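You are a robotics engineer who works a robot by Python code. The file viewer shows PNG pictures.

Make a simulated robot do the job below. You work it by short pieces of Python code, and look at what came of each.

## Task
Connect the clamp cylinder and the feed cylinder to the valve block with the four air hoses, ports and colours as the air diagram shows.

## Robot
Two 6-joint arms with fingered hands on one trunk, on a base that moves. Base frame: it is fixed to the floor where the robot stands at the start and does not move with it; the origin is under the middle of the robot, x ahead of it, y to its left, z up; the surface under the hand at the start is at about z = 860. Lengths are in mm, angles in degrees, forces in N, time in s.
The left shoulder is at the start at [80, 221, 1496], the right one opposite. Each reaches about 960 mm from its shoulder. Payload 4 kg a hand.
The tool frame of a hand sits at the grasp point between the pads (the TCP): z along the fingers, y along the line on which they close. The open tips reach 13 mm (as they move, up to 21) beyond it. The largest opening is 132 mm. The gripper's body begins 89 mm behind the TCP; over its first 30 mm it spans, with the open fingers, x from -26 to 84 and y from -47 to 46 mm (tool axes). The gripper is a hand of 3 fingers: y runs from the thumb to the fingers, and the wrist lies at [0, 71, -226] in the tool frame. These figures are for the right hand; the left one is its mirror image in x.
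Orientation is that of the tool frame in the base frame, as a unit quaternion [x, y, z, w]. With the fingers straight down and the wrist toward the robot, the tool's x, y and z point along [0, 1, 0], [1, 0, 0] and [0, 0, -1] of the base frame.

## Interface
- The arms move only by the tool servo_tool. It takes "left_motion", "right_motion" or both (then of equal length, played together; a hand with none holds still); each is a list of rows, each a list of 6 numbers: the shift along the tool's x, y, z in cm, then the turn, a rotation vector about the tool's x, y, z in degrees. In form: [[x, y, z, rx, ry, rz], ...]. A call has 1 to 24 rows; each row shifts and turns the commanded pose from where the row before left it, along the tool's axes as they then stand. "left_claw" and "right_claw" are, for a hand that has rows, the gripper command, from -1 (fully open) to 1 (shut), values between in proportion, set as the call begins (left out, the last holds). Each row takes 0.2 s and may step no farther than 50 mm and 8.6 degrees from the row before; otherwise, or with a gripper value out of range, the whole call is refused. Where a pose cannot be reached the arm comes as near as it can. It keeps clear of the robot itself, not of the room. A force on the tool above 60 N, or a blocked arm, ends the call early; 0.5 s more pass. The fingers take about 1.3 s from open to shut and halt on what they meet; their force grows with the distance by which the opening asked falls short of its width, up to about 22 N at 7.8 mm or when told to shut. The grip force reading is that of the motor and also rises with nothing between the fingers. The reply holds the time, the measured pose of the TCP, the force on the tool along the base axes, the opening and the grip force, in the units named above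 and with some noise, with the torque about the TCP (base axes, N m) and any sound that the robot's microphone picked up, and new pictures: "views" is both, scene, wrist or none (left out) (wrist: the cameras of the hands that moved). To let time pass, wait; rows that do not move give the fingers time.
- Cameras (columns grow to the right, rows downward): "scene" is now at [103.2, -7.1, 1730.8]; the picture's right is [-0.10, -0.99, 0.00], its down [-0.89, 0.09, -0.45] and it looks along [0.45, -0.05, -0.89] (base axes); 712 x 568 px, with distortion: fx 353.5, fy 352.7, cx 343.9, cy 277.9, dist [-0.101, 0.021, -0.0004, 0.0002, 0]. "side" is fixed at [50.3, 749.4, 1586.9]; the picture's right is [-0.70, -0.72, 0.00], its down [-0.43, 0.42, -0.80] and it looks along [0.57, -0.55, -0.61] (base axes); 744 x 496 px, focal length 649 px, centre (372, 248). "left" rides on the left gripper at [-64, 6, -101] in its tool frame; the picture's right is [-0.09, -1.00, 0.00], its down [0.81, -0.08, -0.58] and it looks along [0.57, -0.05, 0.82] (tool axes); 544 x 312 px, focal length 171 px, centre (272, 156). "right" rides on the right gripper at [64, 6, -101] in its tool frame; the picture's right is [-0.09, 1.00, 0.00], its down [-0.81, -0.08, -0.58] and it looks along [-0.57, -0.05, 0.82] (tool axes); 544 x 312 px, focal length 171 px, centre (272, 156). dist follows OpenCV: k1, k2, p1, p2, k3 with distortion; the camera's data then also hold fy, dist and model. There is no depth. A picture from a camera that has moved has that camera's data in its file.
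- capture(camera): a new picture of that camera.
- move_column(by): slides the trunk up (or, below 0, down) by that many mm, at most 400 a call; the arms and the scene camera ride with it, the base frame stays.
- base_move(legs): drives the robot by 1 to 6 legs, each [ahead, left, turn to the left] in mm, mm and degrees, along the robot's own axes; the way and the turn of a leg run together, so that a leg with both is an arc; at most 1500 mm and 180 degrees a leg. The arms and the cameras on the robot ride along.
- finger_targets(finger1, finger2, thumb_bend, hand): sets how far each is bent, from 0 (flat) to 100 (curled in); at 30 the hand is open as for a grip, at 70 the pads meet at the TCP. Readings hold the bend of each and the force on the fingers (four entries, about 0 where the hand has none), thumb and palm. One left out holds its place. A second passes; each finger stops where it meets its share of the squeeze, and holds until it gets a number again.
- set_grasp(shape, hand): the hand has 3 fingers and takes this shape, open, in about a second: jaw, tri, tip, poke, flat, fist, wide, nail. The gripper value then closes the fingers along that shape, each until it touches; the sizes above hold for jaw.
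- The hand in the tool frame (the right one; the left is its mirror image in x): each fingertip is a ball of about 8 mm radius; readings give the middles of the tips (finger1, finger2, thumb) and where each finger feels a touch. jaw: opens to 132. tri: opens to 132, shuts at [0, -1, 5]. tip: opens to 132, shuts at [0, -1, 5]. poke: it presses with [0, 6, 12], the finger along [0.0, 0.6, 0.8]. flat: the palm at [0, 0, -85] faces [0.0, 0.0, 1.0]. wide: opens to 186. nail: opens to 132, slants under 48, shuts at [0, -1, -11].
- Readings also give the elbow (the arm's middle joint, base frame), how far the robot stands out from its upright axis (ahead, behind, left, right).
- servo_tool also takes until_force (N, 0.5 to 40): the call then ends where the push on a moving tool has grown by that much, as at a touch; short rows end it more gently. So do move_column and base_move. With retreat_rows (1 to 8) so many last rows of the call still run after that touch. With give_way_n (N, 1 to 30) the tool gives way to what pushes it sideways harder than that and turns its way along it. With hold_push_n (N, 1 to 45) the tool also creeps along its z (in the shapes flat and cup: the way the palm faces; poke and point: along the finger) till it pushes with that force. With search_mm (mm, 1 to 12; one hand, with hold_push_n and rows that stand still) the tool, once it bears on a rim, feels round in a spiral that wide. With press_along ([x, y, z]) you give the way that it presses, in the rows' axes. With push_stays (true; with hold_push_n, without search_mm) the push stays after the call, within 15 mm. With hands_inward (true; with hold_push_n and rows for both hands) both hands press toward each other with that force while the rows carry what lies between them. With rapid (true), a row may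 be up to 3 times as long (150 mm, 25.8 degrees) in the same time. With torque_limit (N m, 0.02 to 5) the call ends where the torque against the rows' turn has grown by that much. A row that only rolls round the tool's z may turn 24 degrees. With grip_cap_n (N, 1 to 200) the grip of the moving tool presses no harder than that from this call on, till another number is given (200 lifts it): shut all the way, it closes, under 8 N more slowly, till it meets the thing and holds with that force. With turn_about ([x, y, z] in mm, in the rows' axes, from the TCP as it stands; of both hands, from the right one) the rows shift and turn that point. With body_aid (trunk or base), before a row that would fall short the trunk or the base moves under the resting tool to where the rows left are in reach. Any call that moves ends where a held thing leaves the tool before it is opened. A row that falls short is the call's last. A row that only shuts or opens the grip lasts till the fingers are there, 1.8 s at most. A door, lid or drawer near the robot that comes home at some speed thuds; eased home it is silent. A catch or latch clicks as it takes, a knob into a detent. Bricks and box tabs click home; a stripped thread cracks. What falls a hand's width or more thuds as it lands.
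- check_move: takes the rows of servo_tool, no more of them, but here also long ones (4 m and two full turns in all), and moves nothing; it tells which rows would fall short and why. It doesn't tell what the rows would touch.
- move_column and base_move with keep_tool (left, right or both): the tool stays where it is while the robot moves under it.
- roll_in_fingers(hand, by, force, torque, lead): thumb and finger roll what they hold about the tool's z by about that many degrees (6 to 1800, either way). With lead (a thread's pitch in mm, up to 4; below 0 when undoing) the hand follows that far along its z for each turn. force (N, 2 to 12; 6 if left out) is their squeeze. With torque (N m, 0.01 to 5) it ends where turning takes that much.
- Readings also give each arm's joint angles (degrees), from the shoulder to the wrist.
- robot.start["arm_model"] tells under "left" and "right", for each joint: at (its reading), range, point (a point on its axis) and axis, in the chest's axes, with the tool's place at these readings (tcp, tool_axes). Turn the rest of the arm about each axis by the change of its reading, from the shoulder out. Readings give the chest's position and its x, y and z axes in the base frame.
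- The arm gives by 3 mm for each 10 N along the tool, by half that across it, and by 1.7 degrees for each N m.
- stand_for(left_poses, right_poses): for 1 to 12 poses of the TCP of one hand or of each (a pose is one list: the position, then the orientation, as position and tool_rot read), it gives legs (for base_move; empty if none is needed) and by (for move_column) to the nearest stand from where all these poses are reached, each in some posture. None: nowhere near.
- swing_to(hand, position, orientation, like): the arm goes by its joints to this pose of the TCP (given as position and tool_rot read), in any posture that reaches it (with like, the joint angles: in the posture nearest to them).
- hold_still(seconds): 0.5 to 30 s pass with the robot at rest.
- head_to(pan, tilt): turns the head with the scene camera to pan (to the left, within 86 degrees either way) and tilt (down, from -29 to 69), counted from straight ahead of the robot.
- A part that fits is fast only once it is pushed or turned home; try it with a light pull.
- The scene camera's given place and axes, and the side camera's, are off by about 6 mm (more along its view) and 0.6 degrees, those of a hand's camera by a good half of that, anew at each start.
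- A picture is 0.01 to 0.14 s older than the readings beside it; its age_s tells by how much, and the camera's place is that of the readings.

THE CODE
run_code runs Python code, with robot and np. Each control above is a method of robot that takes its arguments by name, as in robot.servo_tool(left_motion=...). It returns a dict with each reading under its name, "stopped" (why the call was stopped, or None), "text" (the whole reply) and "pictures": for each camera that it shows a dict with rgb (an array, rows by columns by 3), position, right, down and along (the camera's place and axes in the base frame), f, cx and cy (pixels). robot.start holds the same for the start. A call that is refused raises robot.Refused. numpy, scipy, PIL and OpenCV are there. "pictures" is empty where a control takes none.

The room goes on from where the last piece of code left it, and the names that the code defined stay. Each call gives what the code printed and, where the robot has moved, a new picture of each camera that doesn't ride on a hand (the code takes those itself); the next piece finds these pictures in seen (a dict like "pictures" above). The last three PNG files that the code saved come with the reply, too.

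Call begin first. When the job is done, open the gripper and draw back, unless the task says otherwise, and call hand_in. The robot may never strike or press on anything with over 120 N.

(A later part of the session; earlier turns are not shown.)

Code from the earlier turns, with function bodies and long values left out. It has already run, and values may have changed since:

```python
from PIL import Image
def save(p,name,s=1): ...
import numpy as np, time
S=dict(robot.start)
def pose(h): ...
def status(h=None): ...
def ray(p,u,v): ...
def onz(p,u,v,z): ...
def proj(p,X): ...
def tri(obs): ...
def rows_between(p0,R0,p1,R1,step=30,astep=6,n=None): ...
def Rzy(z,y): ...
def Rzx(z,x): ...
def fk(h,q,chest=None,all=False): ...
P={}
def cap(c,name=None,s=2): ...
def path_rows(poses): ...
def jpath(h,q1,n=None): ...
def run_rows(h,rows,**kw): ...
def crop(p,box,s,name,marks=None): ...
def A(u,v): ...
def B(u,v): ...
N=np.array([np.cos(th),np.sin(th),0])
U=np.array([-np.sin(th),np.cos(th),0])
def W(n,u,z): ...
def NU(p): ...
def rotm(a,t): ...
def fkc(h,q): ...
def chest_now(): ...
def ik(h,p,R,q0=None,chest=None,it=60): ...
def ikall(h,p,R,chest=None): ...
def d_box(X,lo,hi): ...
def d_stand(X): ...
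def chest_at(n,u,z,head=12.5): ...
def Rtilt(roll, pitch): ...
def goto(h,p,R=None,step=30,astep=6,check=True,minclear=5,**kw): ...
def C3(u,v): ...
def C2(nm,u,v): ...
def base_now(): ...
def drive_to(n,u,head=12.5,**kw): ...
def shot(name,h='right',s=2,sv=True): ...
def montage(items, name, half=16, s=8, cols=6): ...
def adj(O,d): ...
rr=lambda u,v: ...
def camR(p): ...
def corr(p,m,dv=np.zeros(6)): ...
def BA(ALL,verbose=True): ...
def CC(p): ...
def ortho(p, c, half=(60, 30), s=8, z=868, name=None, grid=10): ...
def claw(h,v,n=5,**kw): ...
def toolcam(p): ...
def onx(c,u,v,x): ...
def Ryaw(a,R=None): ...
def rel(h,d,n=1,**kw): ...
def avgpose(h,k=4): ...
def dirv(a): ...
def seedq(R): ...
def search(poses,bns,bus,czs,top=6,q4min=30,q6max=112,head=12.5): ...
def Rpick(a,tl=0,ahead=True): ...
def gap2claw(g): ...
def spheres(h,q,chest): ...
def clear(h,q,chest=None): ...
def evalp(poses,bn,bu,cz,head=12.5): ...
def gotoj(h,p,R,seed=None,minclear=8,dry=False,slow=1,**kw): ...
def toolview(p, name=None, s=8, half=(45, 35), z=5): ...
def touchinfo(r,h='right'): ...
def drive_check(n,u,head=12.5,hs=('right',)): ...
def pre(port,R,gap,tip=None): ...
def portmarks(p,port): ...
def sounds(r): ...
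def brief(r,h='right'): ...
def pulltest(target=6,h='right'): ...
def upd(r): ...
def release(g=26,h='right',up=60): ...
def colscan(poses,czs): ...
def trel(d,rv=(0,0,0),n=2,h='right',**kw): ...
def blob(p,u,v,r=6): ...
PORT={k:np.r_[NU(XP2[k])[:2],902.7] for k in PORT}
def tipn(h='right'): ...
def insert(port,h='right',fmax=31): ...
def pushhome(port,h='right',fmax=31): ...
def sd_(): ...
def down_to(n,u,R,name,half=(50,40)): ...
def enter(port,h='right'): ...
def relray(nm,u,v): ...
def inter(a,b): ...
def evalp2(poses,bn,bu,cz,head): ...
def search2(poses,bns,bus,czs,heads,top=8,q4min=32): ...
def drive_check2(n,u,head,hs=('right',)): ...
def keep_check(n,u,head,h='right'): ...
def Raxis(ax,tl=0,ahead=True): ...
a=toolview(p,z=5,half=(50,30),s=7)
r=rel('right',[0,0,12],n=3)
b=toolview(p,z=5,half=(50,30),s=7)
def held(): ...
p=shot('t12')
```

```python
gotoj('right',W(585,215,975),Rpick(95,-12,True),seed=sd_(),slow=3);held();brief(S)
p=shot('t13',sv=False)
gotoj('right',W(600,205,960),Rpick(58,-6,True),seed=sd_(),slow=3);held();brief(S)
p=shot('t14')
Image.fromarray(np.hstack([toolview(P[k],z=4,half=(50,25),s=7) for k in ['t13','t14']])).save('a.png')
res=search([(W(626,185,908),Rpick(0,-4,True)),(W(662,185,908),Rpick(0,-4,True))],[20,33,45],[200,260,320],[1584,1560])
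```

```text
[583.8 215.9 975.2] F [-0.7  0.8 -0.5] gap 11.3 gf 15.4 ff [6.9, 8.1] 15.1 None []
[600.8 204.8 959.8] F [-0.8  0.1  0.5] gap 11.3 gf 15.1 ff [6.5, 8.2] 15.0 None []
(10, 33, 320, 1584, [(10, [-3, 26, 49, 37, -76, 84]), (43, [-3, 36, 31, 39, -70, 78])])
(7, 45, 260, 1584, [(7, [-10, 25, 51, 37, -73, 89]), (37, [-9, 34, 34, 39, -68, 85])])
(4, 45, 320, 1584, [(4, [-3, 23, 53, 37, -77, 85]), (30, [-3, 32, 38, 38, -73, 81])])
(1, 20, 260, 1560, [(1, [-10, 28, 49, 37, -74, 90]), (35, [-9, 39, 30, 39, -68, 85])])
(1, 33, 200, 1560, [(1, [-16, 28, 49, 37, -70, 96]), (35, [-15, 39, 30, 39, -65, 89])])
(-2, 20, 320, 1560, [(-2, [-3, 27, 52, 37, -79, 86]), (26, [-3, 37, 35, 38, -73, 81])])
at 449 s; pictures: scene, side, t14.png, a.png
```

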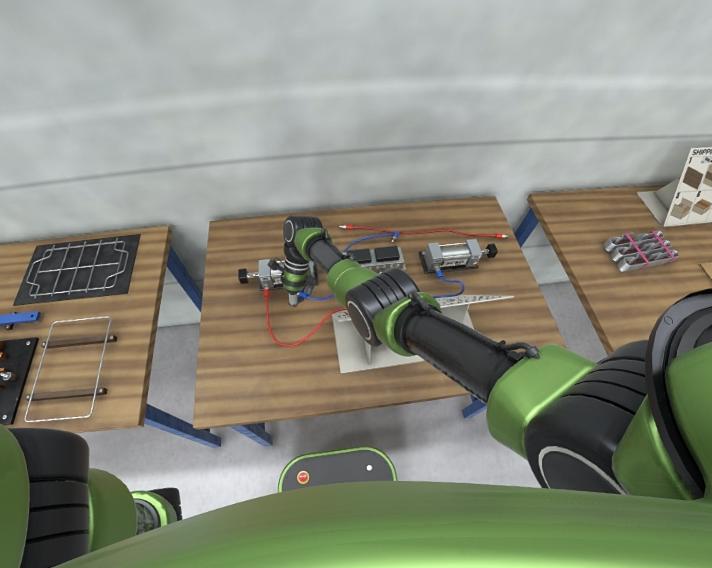

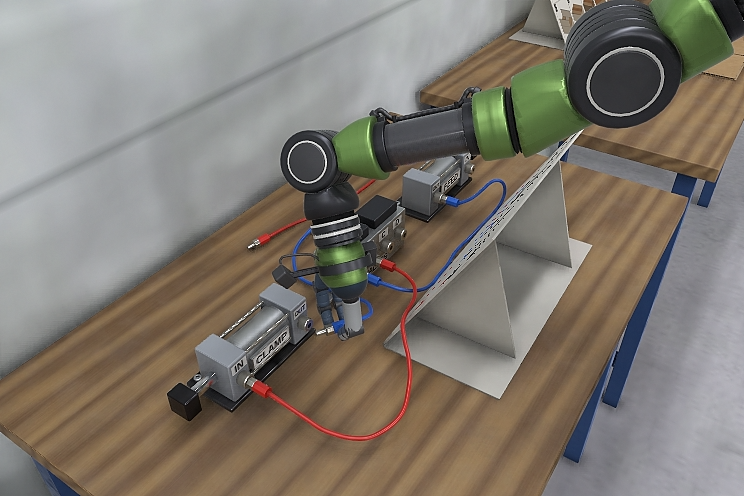

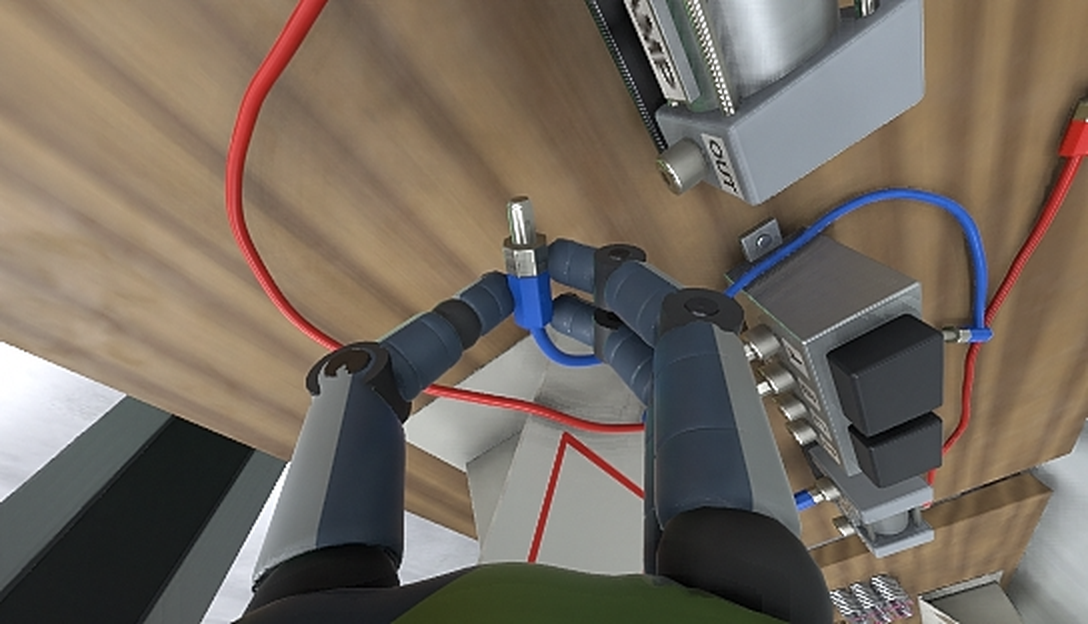

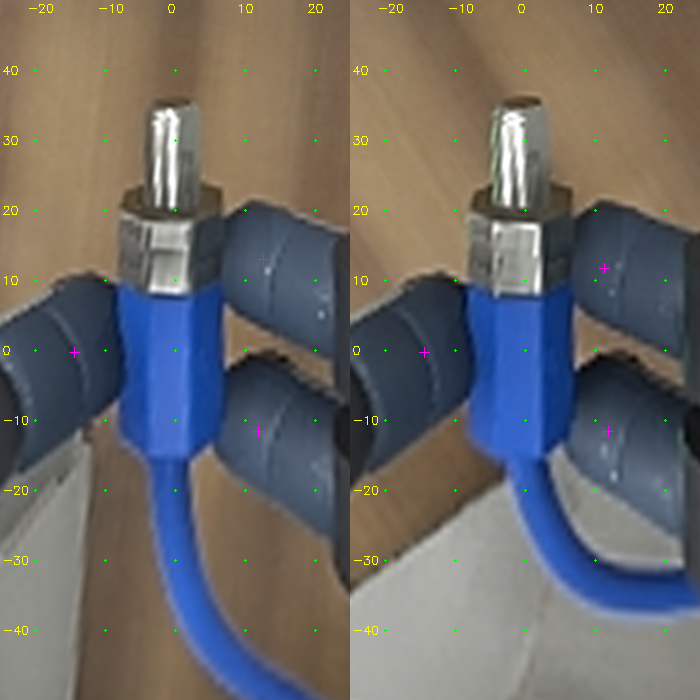

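```python
print(keep_check(36,315,12.1));drive_to(36,315,12.1,keep_tool='right');held();brief(S)
gotoj('right',W(615,195,945),Rpick(28,-4,True),seed=sd_(),slow=3);held();brief(S)
TIP=np.array([35.6,-0.7,3.5]);R=Rpick(0.3,-4,True)
gotoj('right',pre('cOUT',R,8)+[0,0,15],R,seed=sd_(),slow=3,minclear=3);held()
goto('right',pre('cOUT',R,6),R,step=8,minclear=3,until_force=6);brief(S)
p=shot('t15');toolview(p,'a.png',z=TIP[2],half=(65,40),s=7)
pp,R=pose('right');print('port in tool',R.inv().apply(W(*PORT['cOUT'])-pp));touchinfo(S)
```

```text
(((35, 'stand', 'fore'), 0, [-9.0, 26.0, 58.0, 22.0, -109.0, 44.0]), 0, 23.0)
base [ 36.3 315.8] 12.4 None
[599.3 205.1 959.7] F [-0.1 -0.1 -0.9] gap 11.3 gf 15.5 ff [6.5, 8.3] 14.9 None []
[614.6 194.9 946.1] F [-0.5  0.1 -0.5] gap 11.3 gf 15.7 ff [6.5, 8.4] 14.9 None []
[629.4 184.8 906.1] F [ 0.3  0.  -0.4] gap 11.6 gf 15.2 ff [6.6, 8.9] 15.5 None []
port in tool [42.1 -0.8  3.2]
[629.4 184.8 906.1] F [ 0.7  0.  -0.1] M [0.02, 0.02, 0.03] gap 11.6 gf 15.4 ff [6.6, 8.8, 0.1, 0.0, 15.5, 0.0] tips [[12.2, 13.7, 5.7], [-12.0, 13.4, 4.6], [-0.4, -14.7, 3.1]] touch [[11.2, 7.7, 4.8], [-10.8, 7.1, 4.9], [0.3, -7.6, 4.3]] | None []
at 461 s; pictures: scene, side, t15.png, a.png
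```

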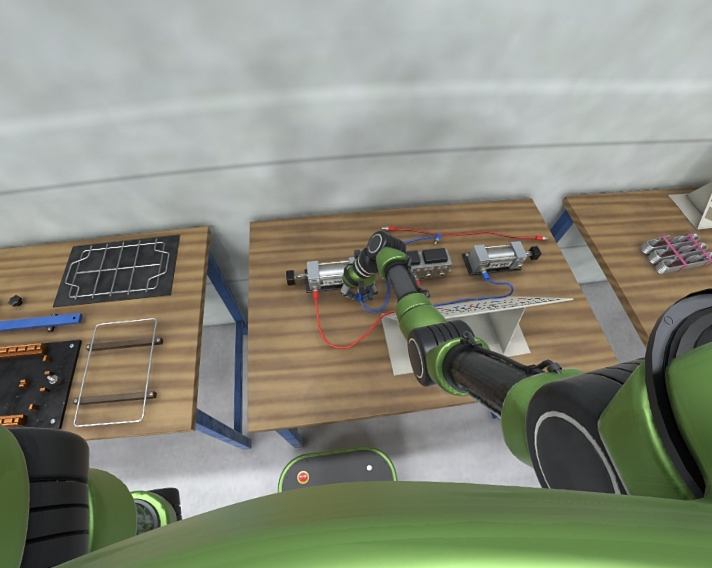

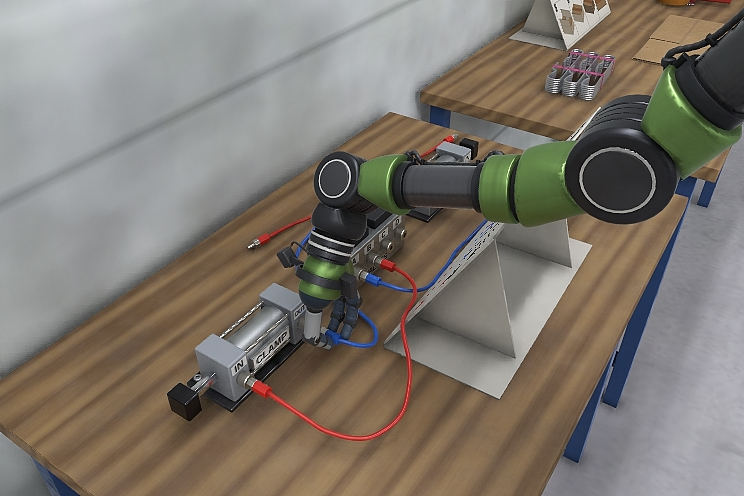

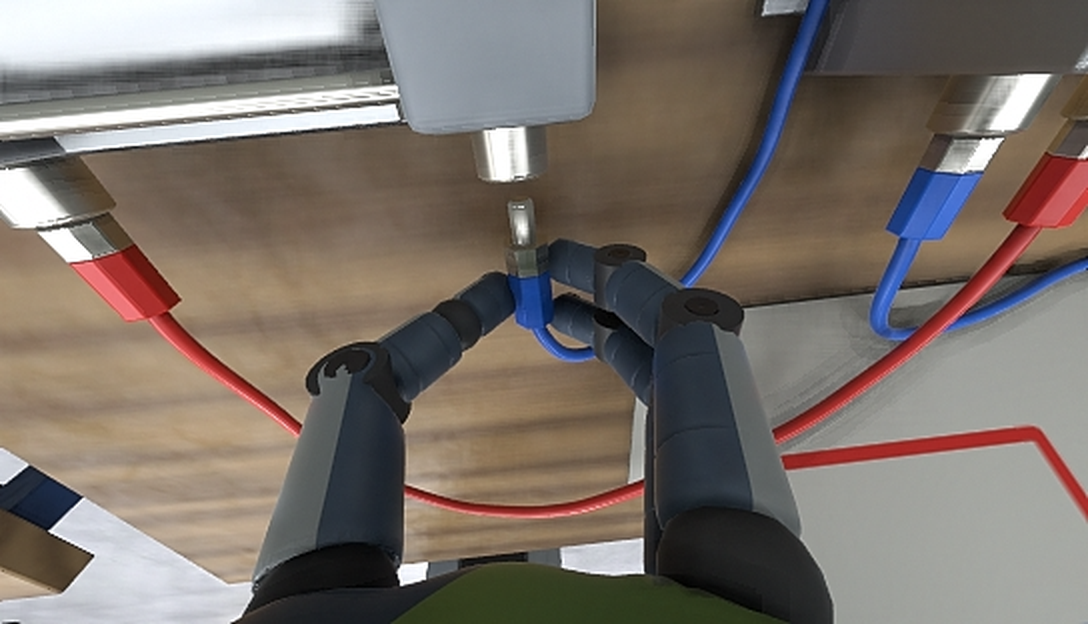

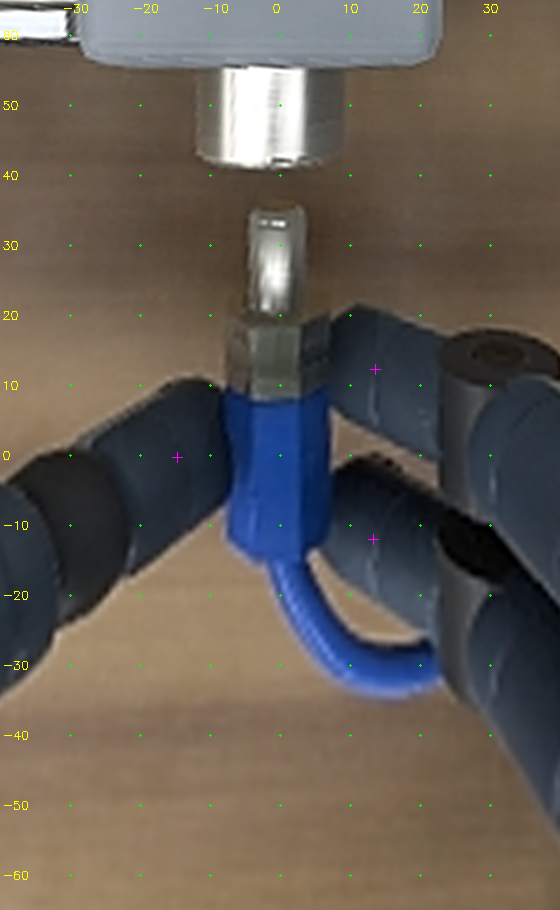

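```python
trel([0,-0.8,0.3])
ok=enter('cOUT')
if ok: ok=pushhome('cOUT')
print(ok)
p=shot('t16',sv=False);toolview(p,'a.png',z=3.5,half=(55,40),s=7);touchinfo(S)
```

```text
[641.2 186.8 906.6] F [-2.2 -0.1  0.1] gap 11.7 gf 21.5 ff [9.8, 11.0] 20.6 stopped in row 15 (right hand): the force on the tool changed by as mu []
depth 5.3
[643.3 185.4 905.2] F [-6.1 -0.3  1.7] gap 11.2 gf 21.8 ff [10.3, 10.7] 20.4 None []
[643.9 185.8 906.1] F [-4.1  0.5  0.2] gap 11.5 gf 22.1 ff [10.4, 11.1] 20.9 None []
[645.8 186.5 905.5] F [-10.2   0.2   1.7] gap 11.5 gf 22.4 ff [10.0, 11.1] 21.7 None []
[645.1 186.  906.2] F [-13.   -0.5   3.1] gap 11.5 gf 22.5 ff [10.9, 11.0] 21.3 None []
[646.4 186.2 905.3] F [-14.9  -0.6   3.2] gap 11.5 gf 22.1 ff [11.0, 11.1] 21.6 None []
[646.9 186.3 905.2] F [-16.3  -1.    4.2] gap 11.5 gf 22.1 ff [11.2, 11.1] 21.7 None []
[647.9 185.6 907.1] F [-17.5  -0.    3.1] gap 11.6 gf 21.8 ff [11.4, 11.0] 22.4 None []
[647.8 186.2 907. ] F [-20.1   0.    2.9] gap 11.8 gf 21.4 ff [12.2, 11.4] 23.2 None []
[648.1 186.1 907. ] F [-21.6  -0.6   3. ] gap 11.8 gf 22.4 ff [12.1, 11.1] 23.3 None []
[649.6 185.8 905.7] F [-22.7  -1.    3.2] gap 11.9 gf 22.0 ff [12.6, 11.5] 23.1 None []
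HEARD snap
[652.1 186.6 906. ] F [-20.4   0.2   3.2] gap 11.9 gf 21.8 ff [12.0, 11.0] 22.9 None ['heard: snap']
depth 16.2
True
[652.1 186.6 905.9] F [-20.4   1.2   3.6] M [-0.04, 0.08, -0.04] gap 11.9 gf 22.1 ff [12.0, 11.0, 0.1, 0.1, 23.1, 0.1] tips [[12.6, 13.1, 5.2], [-12.3, 13.4, 6.0], [0.0, -13.1, 2.4]] touch [[12.7, 8.6, 4.9], [-11.0, 7.3, 5.5], [-0.7, -7.3, 3.0]] | None []
at 474 s; pictures: scene, side, a.png
```

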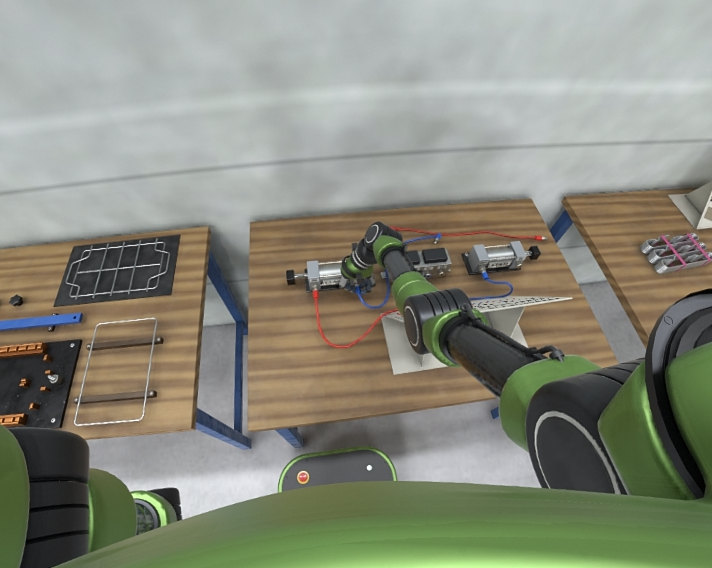

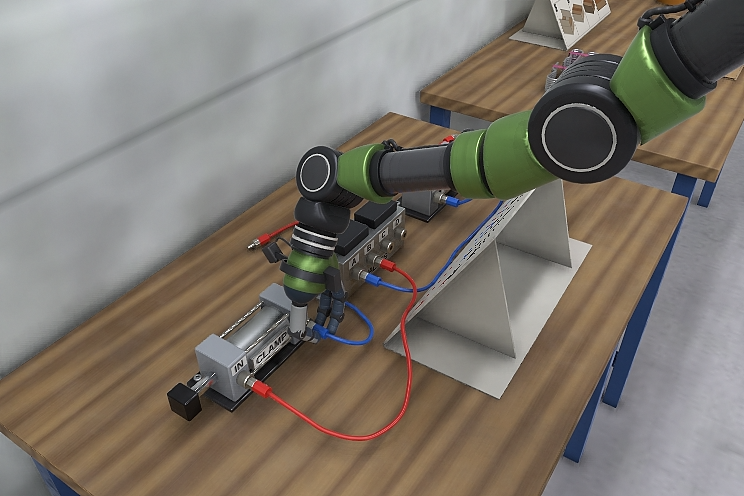

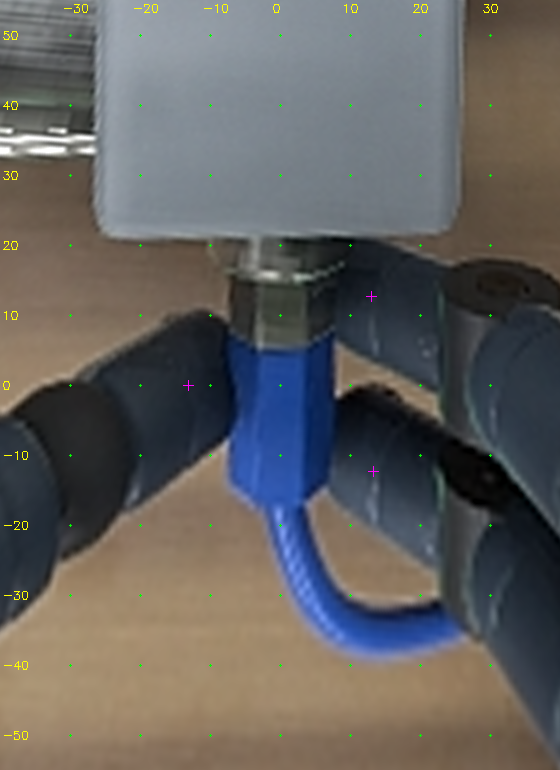

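```python
pulltest();release(g=26,up=75)
gotoj('right',W(700,150,1050),Rpick(0,-12,True),seed=sd_())
print(drive_check2(36,120,12.4));drive_to(36,120,12.4)
print(drive_check2(150,110,12.4));drive_to(150,110,12.4);status('right')
p=shot('u1');ortho(p,(870,-70),half=(130,90),s=4,z=867.3,name='a.png',grid=20);
```

```text
[651.8 186.6 906. ] F [-14.7   0.2   2. ] gap 11.8 gf 22.2 ff [12.2, 11.1] 22.6 None []
[652.5 186.5 906.3] F [-7.7  0.9  1.2] gap 11.8 gf 21.5 ff [11.5, 10.8] 22.9 None []
[650.8 186.5 907.5] F [-1.4  1.5 -1. ] gap 11.8 gf 22.0 ff [10.4, 10.9] 22.9 None []
[650.3 186.2 907.7] F [ 4.7  2.  -3.1] gap 11.8 gf 22.2 ff [9.8, 10.8] 22.5 None []
[650.3 186.1 907.8] F [ 6.2  1.8 -2.1] gap 11.8 gf 21.5 ff [9.9, 10.8] 22.7 None []
[650.4 186.1 907.6] F [ 3.6  0.6 -1.2] gap 11.8 gf 21.5 ff [10.2, 11.3] 22.4 None []
[650.6 186.2 907.1] F [ 1.1 -0.3  0.9] gap 12.0 gf 15.4 ff [8.4, 8.8] 17.1 None []
[650.2 185.7 907.5] F [-0.3 -0.6  0.3] gap 25.5 gf 0.0 ff [0.0, 0.1] 0.0 None []
[646.8 185.9 927.1] F [ 0.5  0.9 -0.2] gap 25.5 gf 0.1 ff [0.1, 0.1] 0.0 None []
[642.  184.6 980.8] F [ 0.7 -0.2 -0.1] gap 25.5 gf 0.2 ff [0.0, 0.0] 0.1 None []
(80, 'valve', 'finger')
base [ 35.1 118.1] 12.5 None
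(81, 'stand', 'elbow')
base [150.2 109.8] 12.5 None
right p [ 803.4  124.4 1053.2] x [0.98, 0.21, 0.01] y [0.21, -0.96, 0.2] z [0.05, -0.2, -0.98] F [-0.2, -0.2, 0.0] gap 25.5 gf 0.0 q [-2.9, 33.1, 0.0, 62.4, 28.3, -93.1, 95.3]
stopped None clock 489.1
at 490 s; pictures: scene, side, u1.png, a.png
```

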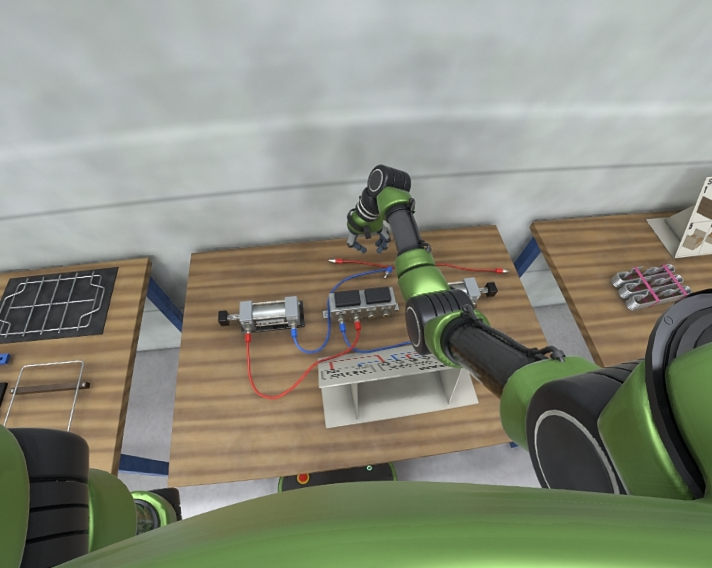

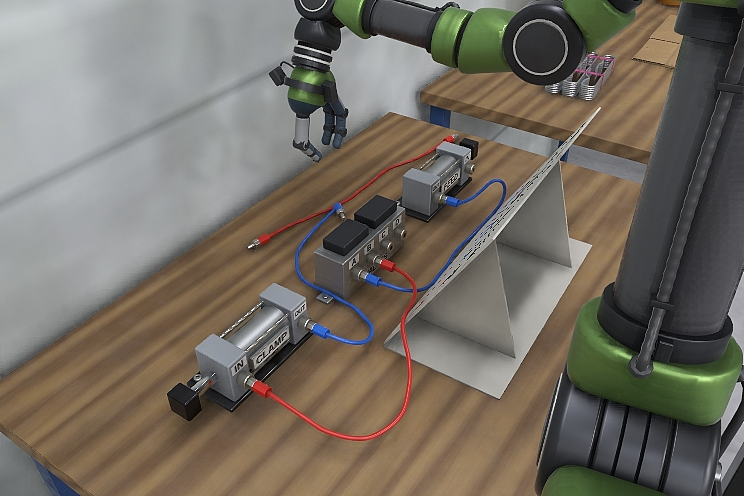

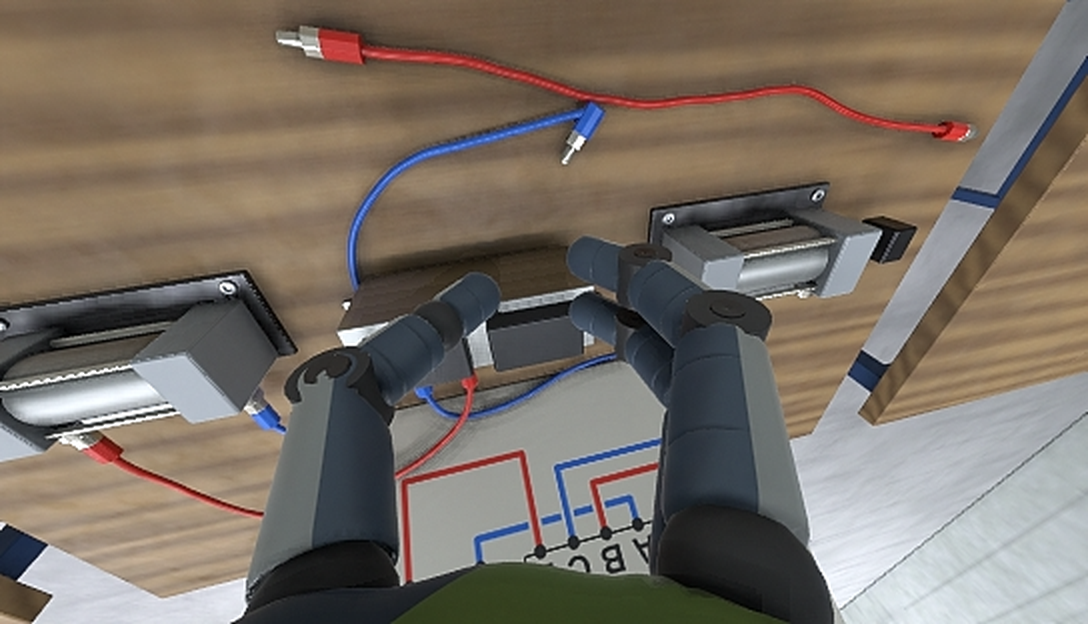

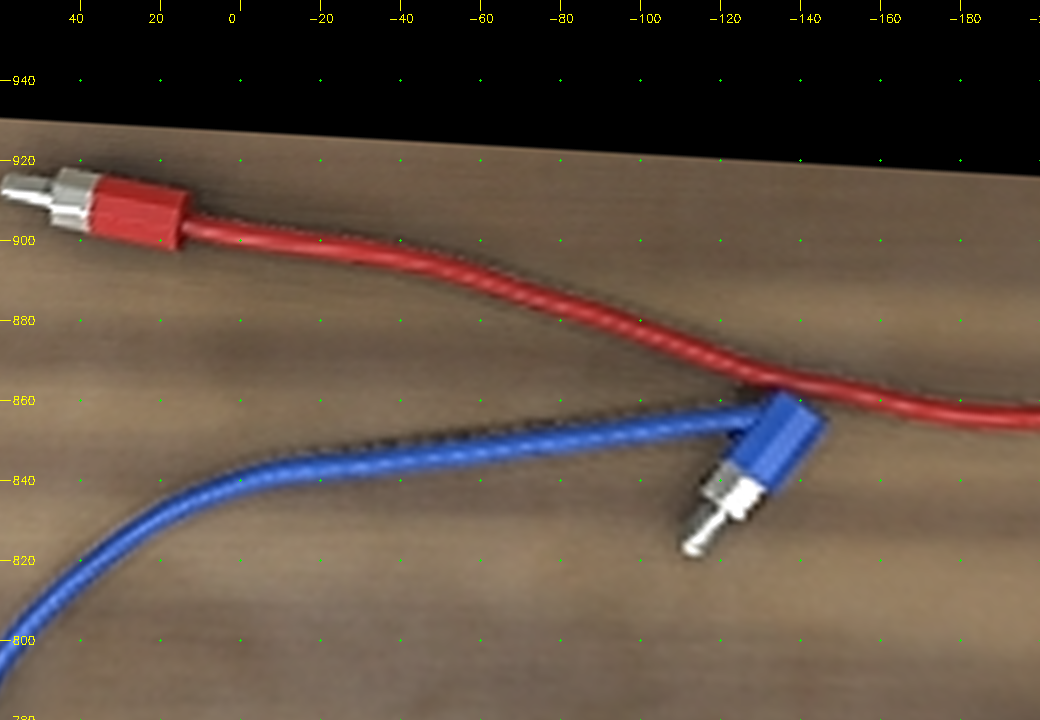

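```python
print(drive_check2(160,150,40.5,('right','left')));drive_to(160,150,40.5);upd(robot.head_to(pan=-35,tilt=58))
Rp=Rpick(0,-15,True);tcp=W(826,-93,869)-Rp.apply([0,-75,4]);print(NU(tcp))
GAP=132;colscan([(tcp,Rp),(tcp-92*U,Rp)],[1584,1550,1520,1490]);GAP=None
gotoj('right',tcp+[0,0,110],Rp,seed=[40,30,0,50,20,-80,60],dry=True)
```

```text
(83, 'stand', 'elbow')
base [160.9 152.7] 40.4 None
[ 826.  -164.4  892.3]
1584 [([47, 28, 44, 24, -81, 65], 0, (46, 'valve', 'palm')), ([56, 45, 12, 23, -71, 52], 1, (47, 'feed', 'finger'))]
1550 [([47, 25, 55, 24, -88, 69], 0, (41, 'stand', 'elbow')), ([56, 34, 39, 22, -86, 58], 0, (47, 'feed', 'finger'))]
1520 [([47, 23, 62, 24, -94, 71], 0, (10, 'stand', 'elbow')), ([56, 31, 49, 22, -93, 61], 0, (47, 'feed', 'finger'))]
1490 [([47, 23, 68, 24, -99, 73], 0, (-12, 'stand', 'elbow')), ([56, 30, 57, 22, -99, 63], 0, (21, 'stand', 'elbow'))]
q [  47.1   22.5    0.    70.7   24.  -100.9   74.1] e 0.004481966195835056 (40, 'wall', 'cam') [[820.0, 317.0, 1055.0], [853.0, 235.0, 1046.0], [873.0, 152.0, 1036.0], [880.0, 68.0, 1027.0], [874.0, -14.0, 1019.0], [855.0, -92.0, 1010.0], [826.0, -164.0, 1002.0]]
at 494 s; pictures: scene, side
```

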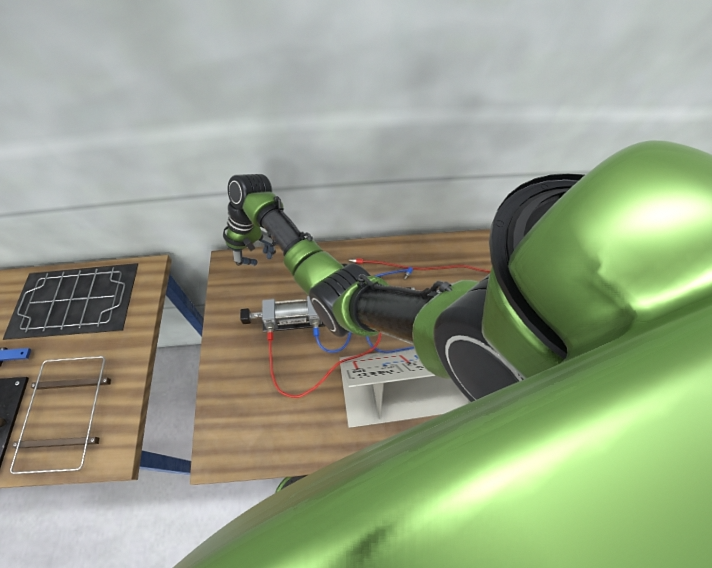

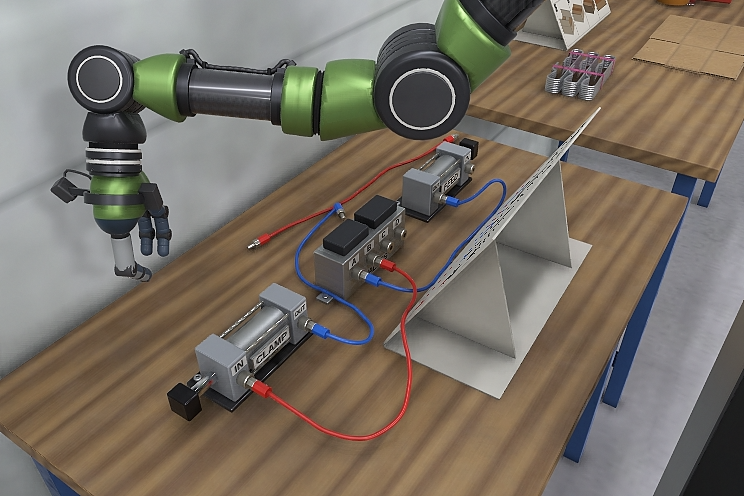

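```python
gotoj('right',W(830,50,1040),Rpick(10,-15,True),seed=[20,25,0,65,24,-95,80],right_claw=-1)
gotoj('right',tcp+[0,0,90],Rp,seed=[40,30,0,50,20,-80,60])
goto('right',tcp+[0,0,35],Rp);status('right')
p=shot('u2');ortho(p,(845,-120),half=(65,45),s=8,z=867.3,name='a.png',grid=10);
```

```text
right p [842.   19.3 928.7] x [0.98, 0.22, -0.0] y [0.21, -0.94, 0.26] z [0.06, -0.26, -0.97] F [-0.3, 0.1, -1.1] gap 131.0 gf 0.1 q [47.0, 24.0, 0.0, 56.6, 23.5, -89.1, 69.0]
stopped None clock 499.5
at 500 s; pictures: scene, side, u2.png, a.png
```

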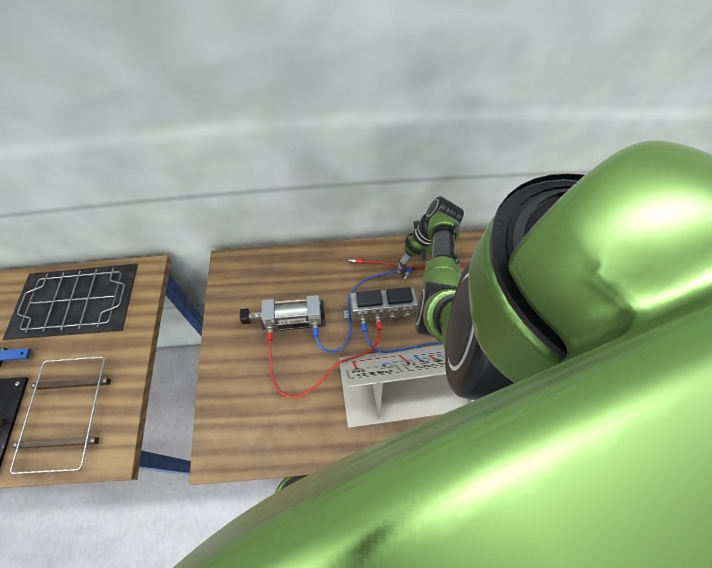

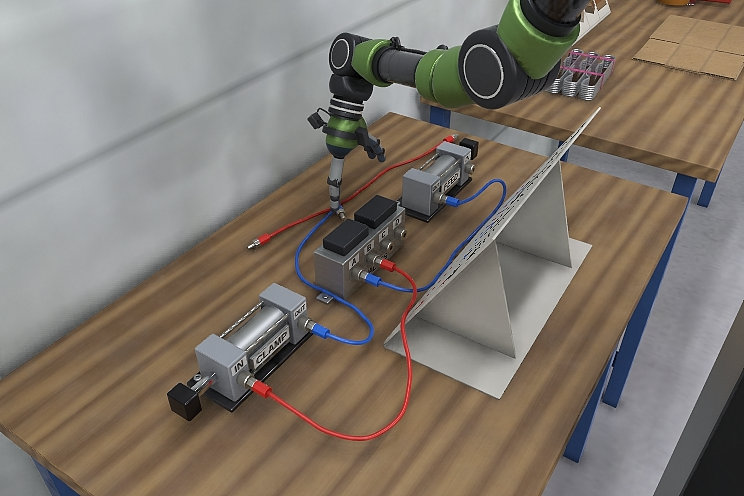

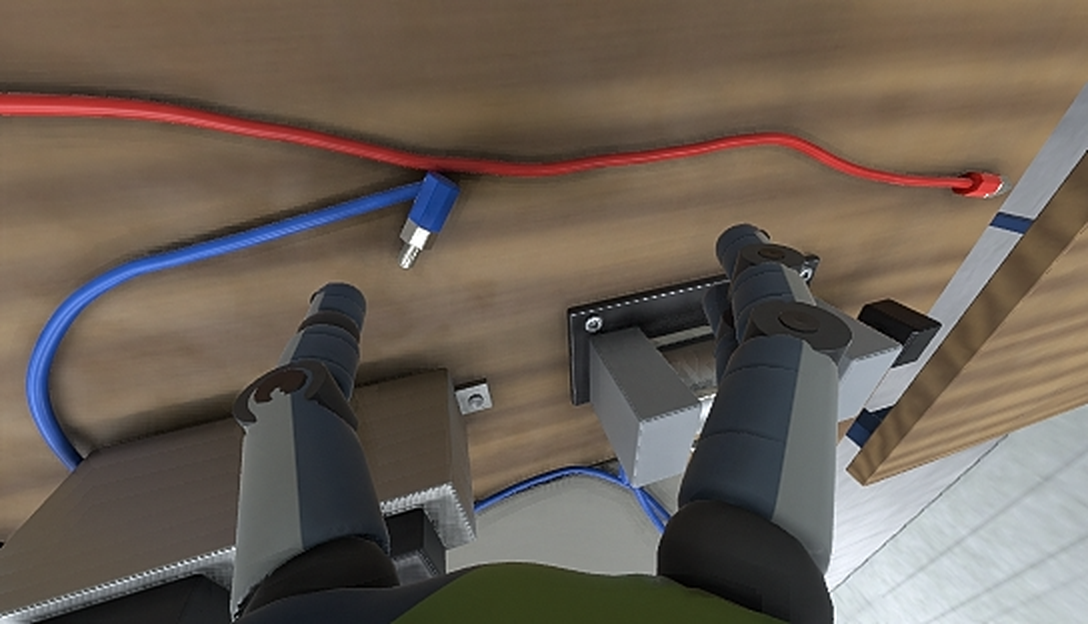

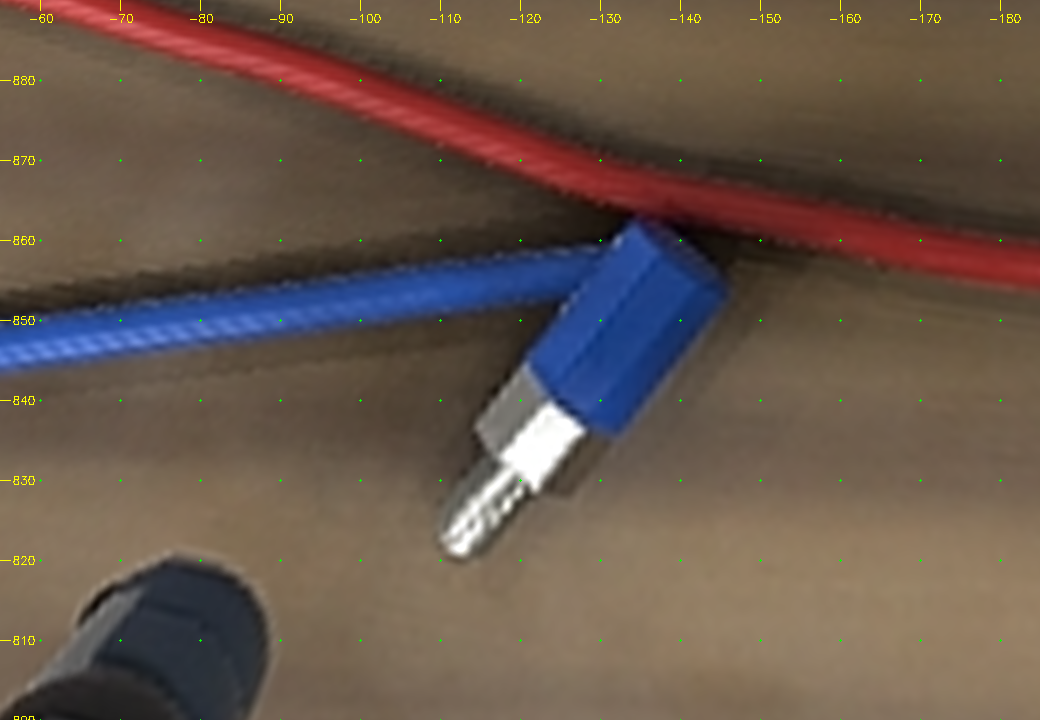

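```python
upd(robot.move_column(by=-22,keep_tool='right'))
goto('right',tcp+[0,0,8],Rp,step=15)
r=rel('right',[0,0,-12],n=12,until_force=2.5);brief(r)
rel('right',[0,0,1])
r=rel('right',W(3,-45,0),n=12,until_force=6);brief(r)
p=shot('u3',sv=False);a=ortho(p,(845,-140),half=(75,45),s=6,z=867.3)
r=rel('right',W(6,-35,0),n=12,until_force=6);brief(r)
p=shot('u4');b=ortho(p,(845,-140),half=(75,45),s=6,z=867.3)
Image.fromarray(np.vstack([a,b])).save('a.png')
```

```text
[ 825.7 -163.3  890.2] F [-0.4 -0.6  0.1] gap 131.5 gf 0.1 ff [0.0, 0.0] 0.7 stopped in row 12 (right hand): the force on the tool changed by as mu []
[ 827.9 -209.1  892.5] F [ 0.2 -0.7 -0.4] gap 131.1 gf 0.0 ff [0.0, 0.1] 0.2 None []
[ 835.4 -243.6  891.8] F [-0.2  0.2  0.8] gap 131.4 gf 0.1 ff [0.0, 0.1] 1.0 None []
at 513 s; pictures: scene, side, u4.png, a.png
```

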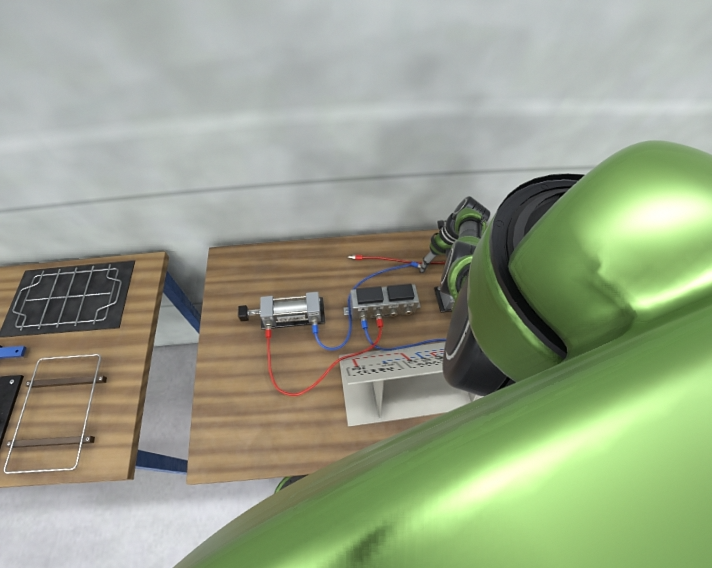

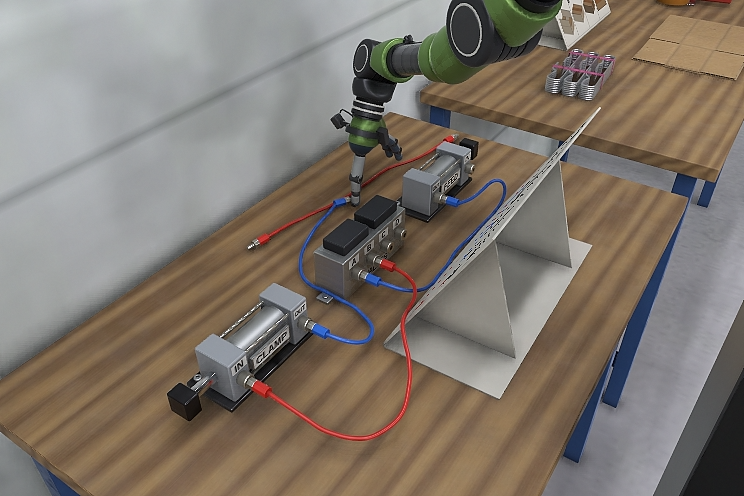

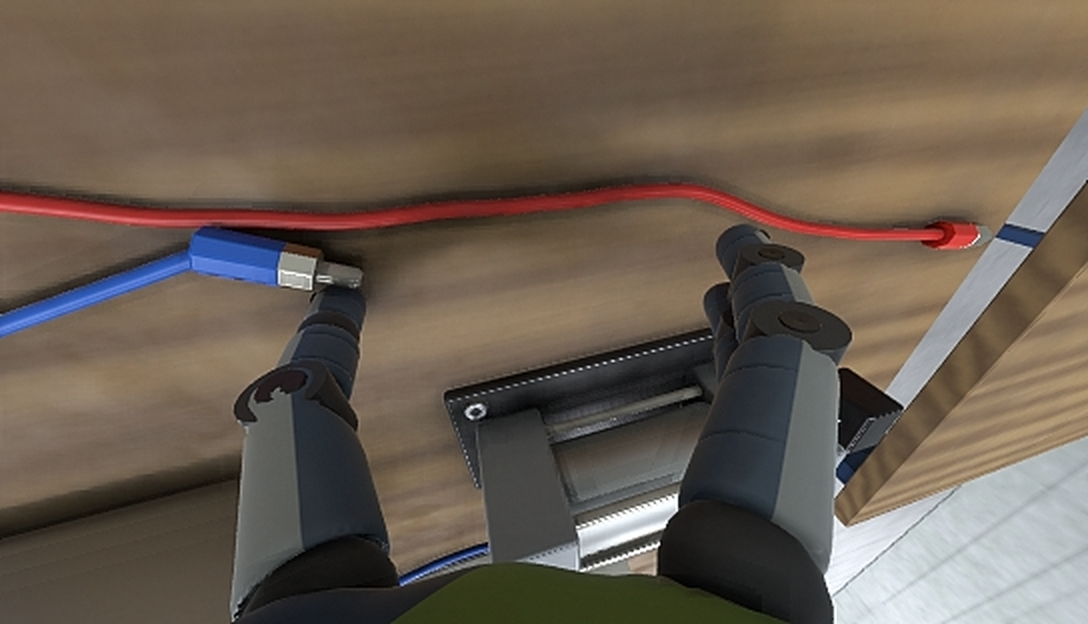

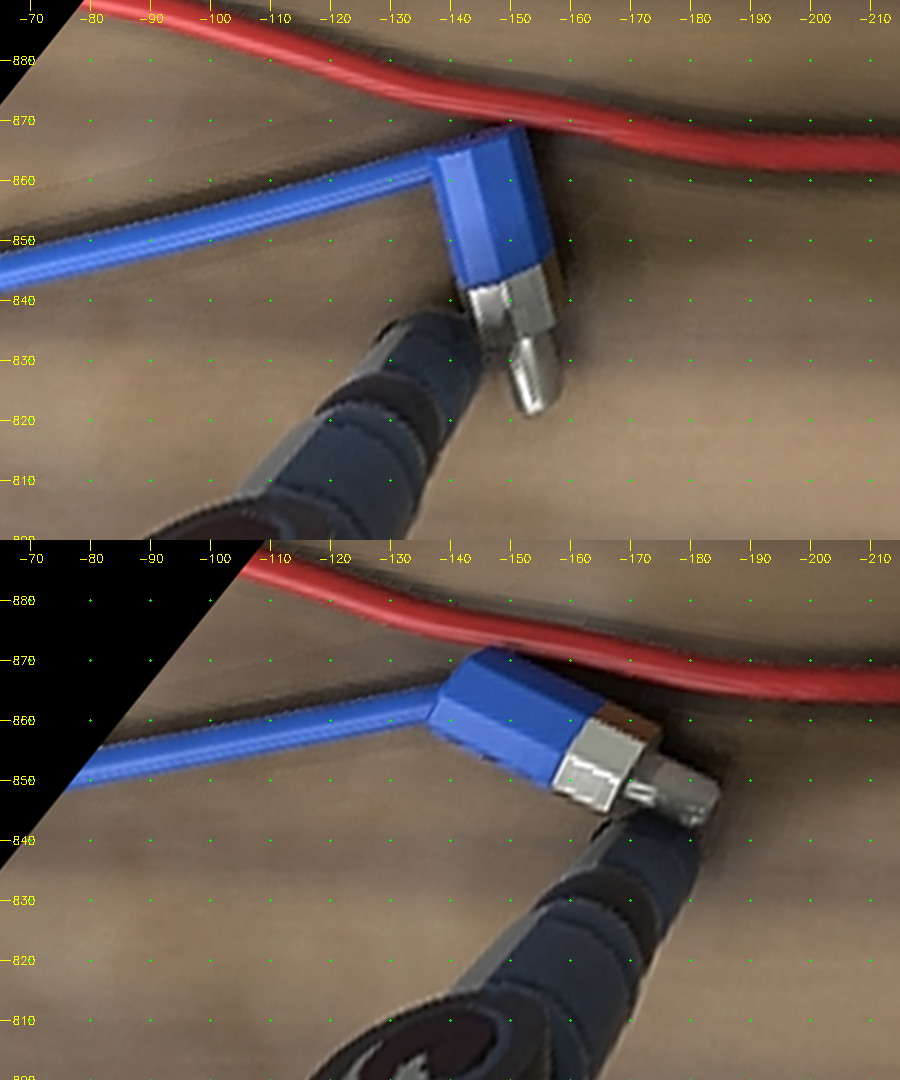

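```python
r=rel('right',W(14,-3,0),n=5,until_force=6);brief(r)
r=rel('right',W(-7,0,0),n=2);r=rel('right',W(0,-32,0),n=4,until_force=6);brief(r)
pp,R=pose('right');q,e=ik('right',pp+55*N,R);print(q,e)
if e>0.5 or q[3]<27: upd(robot.move_column(by=-45,keep_tool='right'));print(clear('right',S['right_joint angles']))
r=rel('right',W(52,0,0),n=14,until_force=6);brief(r)
rel('right',W(-8,0,0));rel('right',W(-20,30,50),n=3)
p=shot('u5');ortho(p,(870,-160),half=(80,55),s=6,z=867.3,name='a.png');status('right')
```

```text
[ 848.4 -246.9  890.6] F [-0.6 -1.1  0.6] gap 131.7 gf 0.0 ff [0.0, 0.0] 1.7 None []
[ 840.7 -263.4  892. ] F [-0.3 -0.6 -0.3] gap 131.0 gf 0.0 ff [0.0, 0.1] 0.1 None []
[ 53.6  44.1   0.   22.   21.9 -77.   57.6] 40.45635145552003
(59, 'feed', 'finger')
[ 877.9 -264.3  893. ] F [-0.7 -0.1  1. ] gap 131.2 gf 0.0 ff [0.1, 0.0] 0.1 None []
right p [880.3 -44.8 942.8] x [0.98, 0.22, -0.0] y [0.21, -0.94, 0.26] z [0.06, -0.25, -0.97] F [-1.1, -0.2, -0.4] gap 131.2 gf 0.1 q [53.2, 30.9, 0.0, 59.0, 23.0, -100.1, 67.0]
stopped None clock 522.7
at 523 s; pictures: scene, side, u5.png, a.png
```

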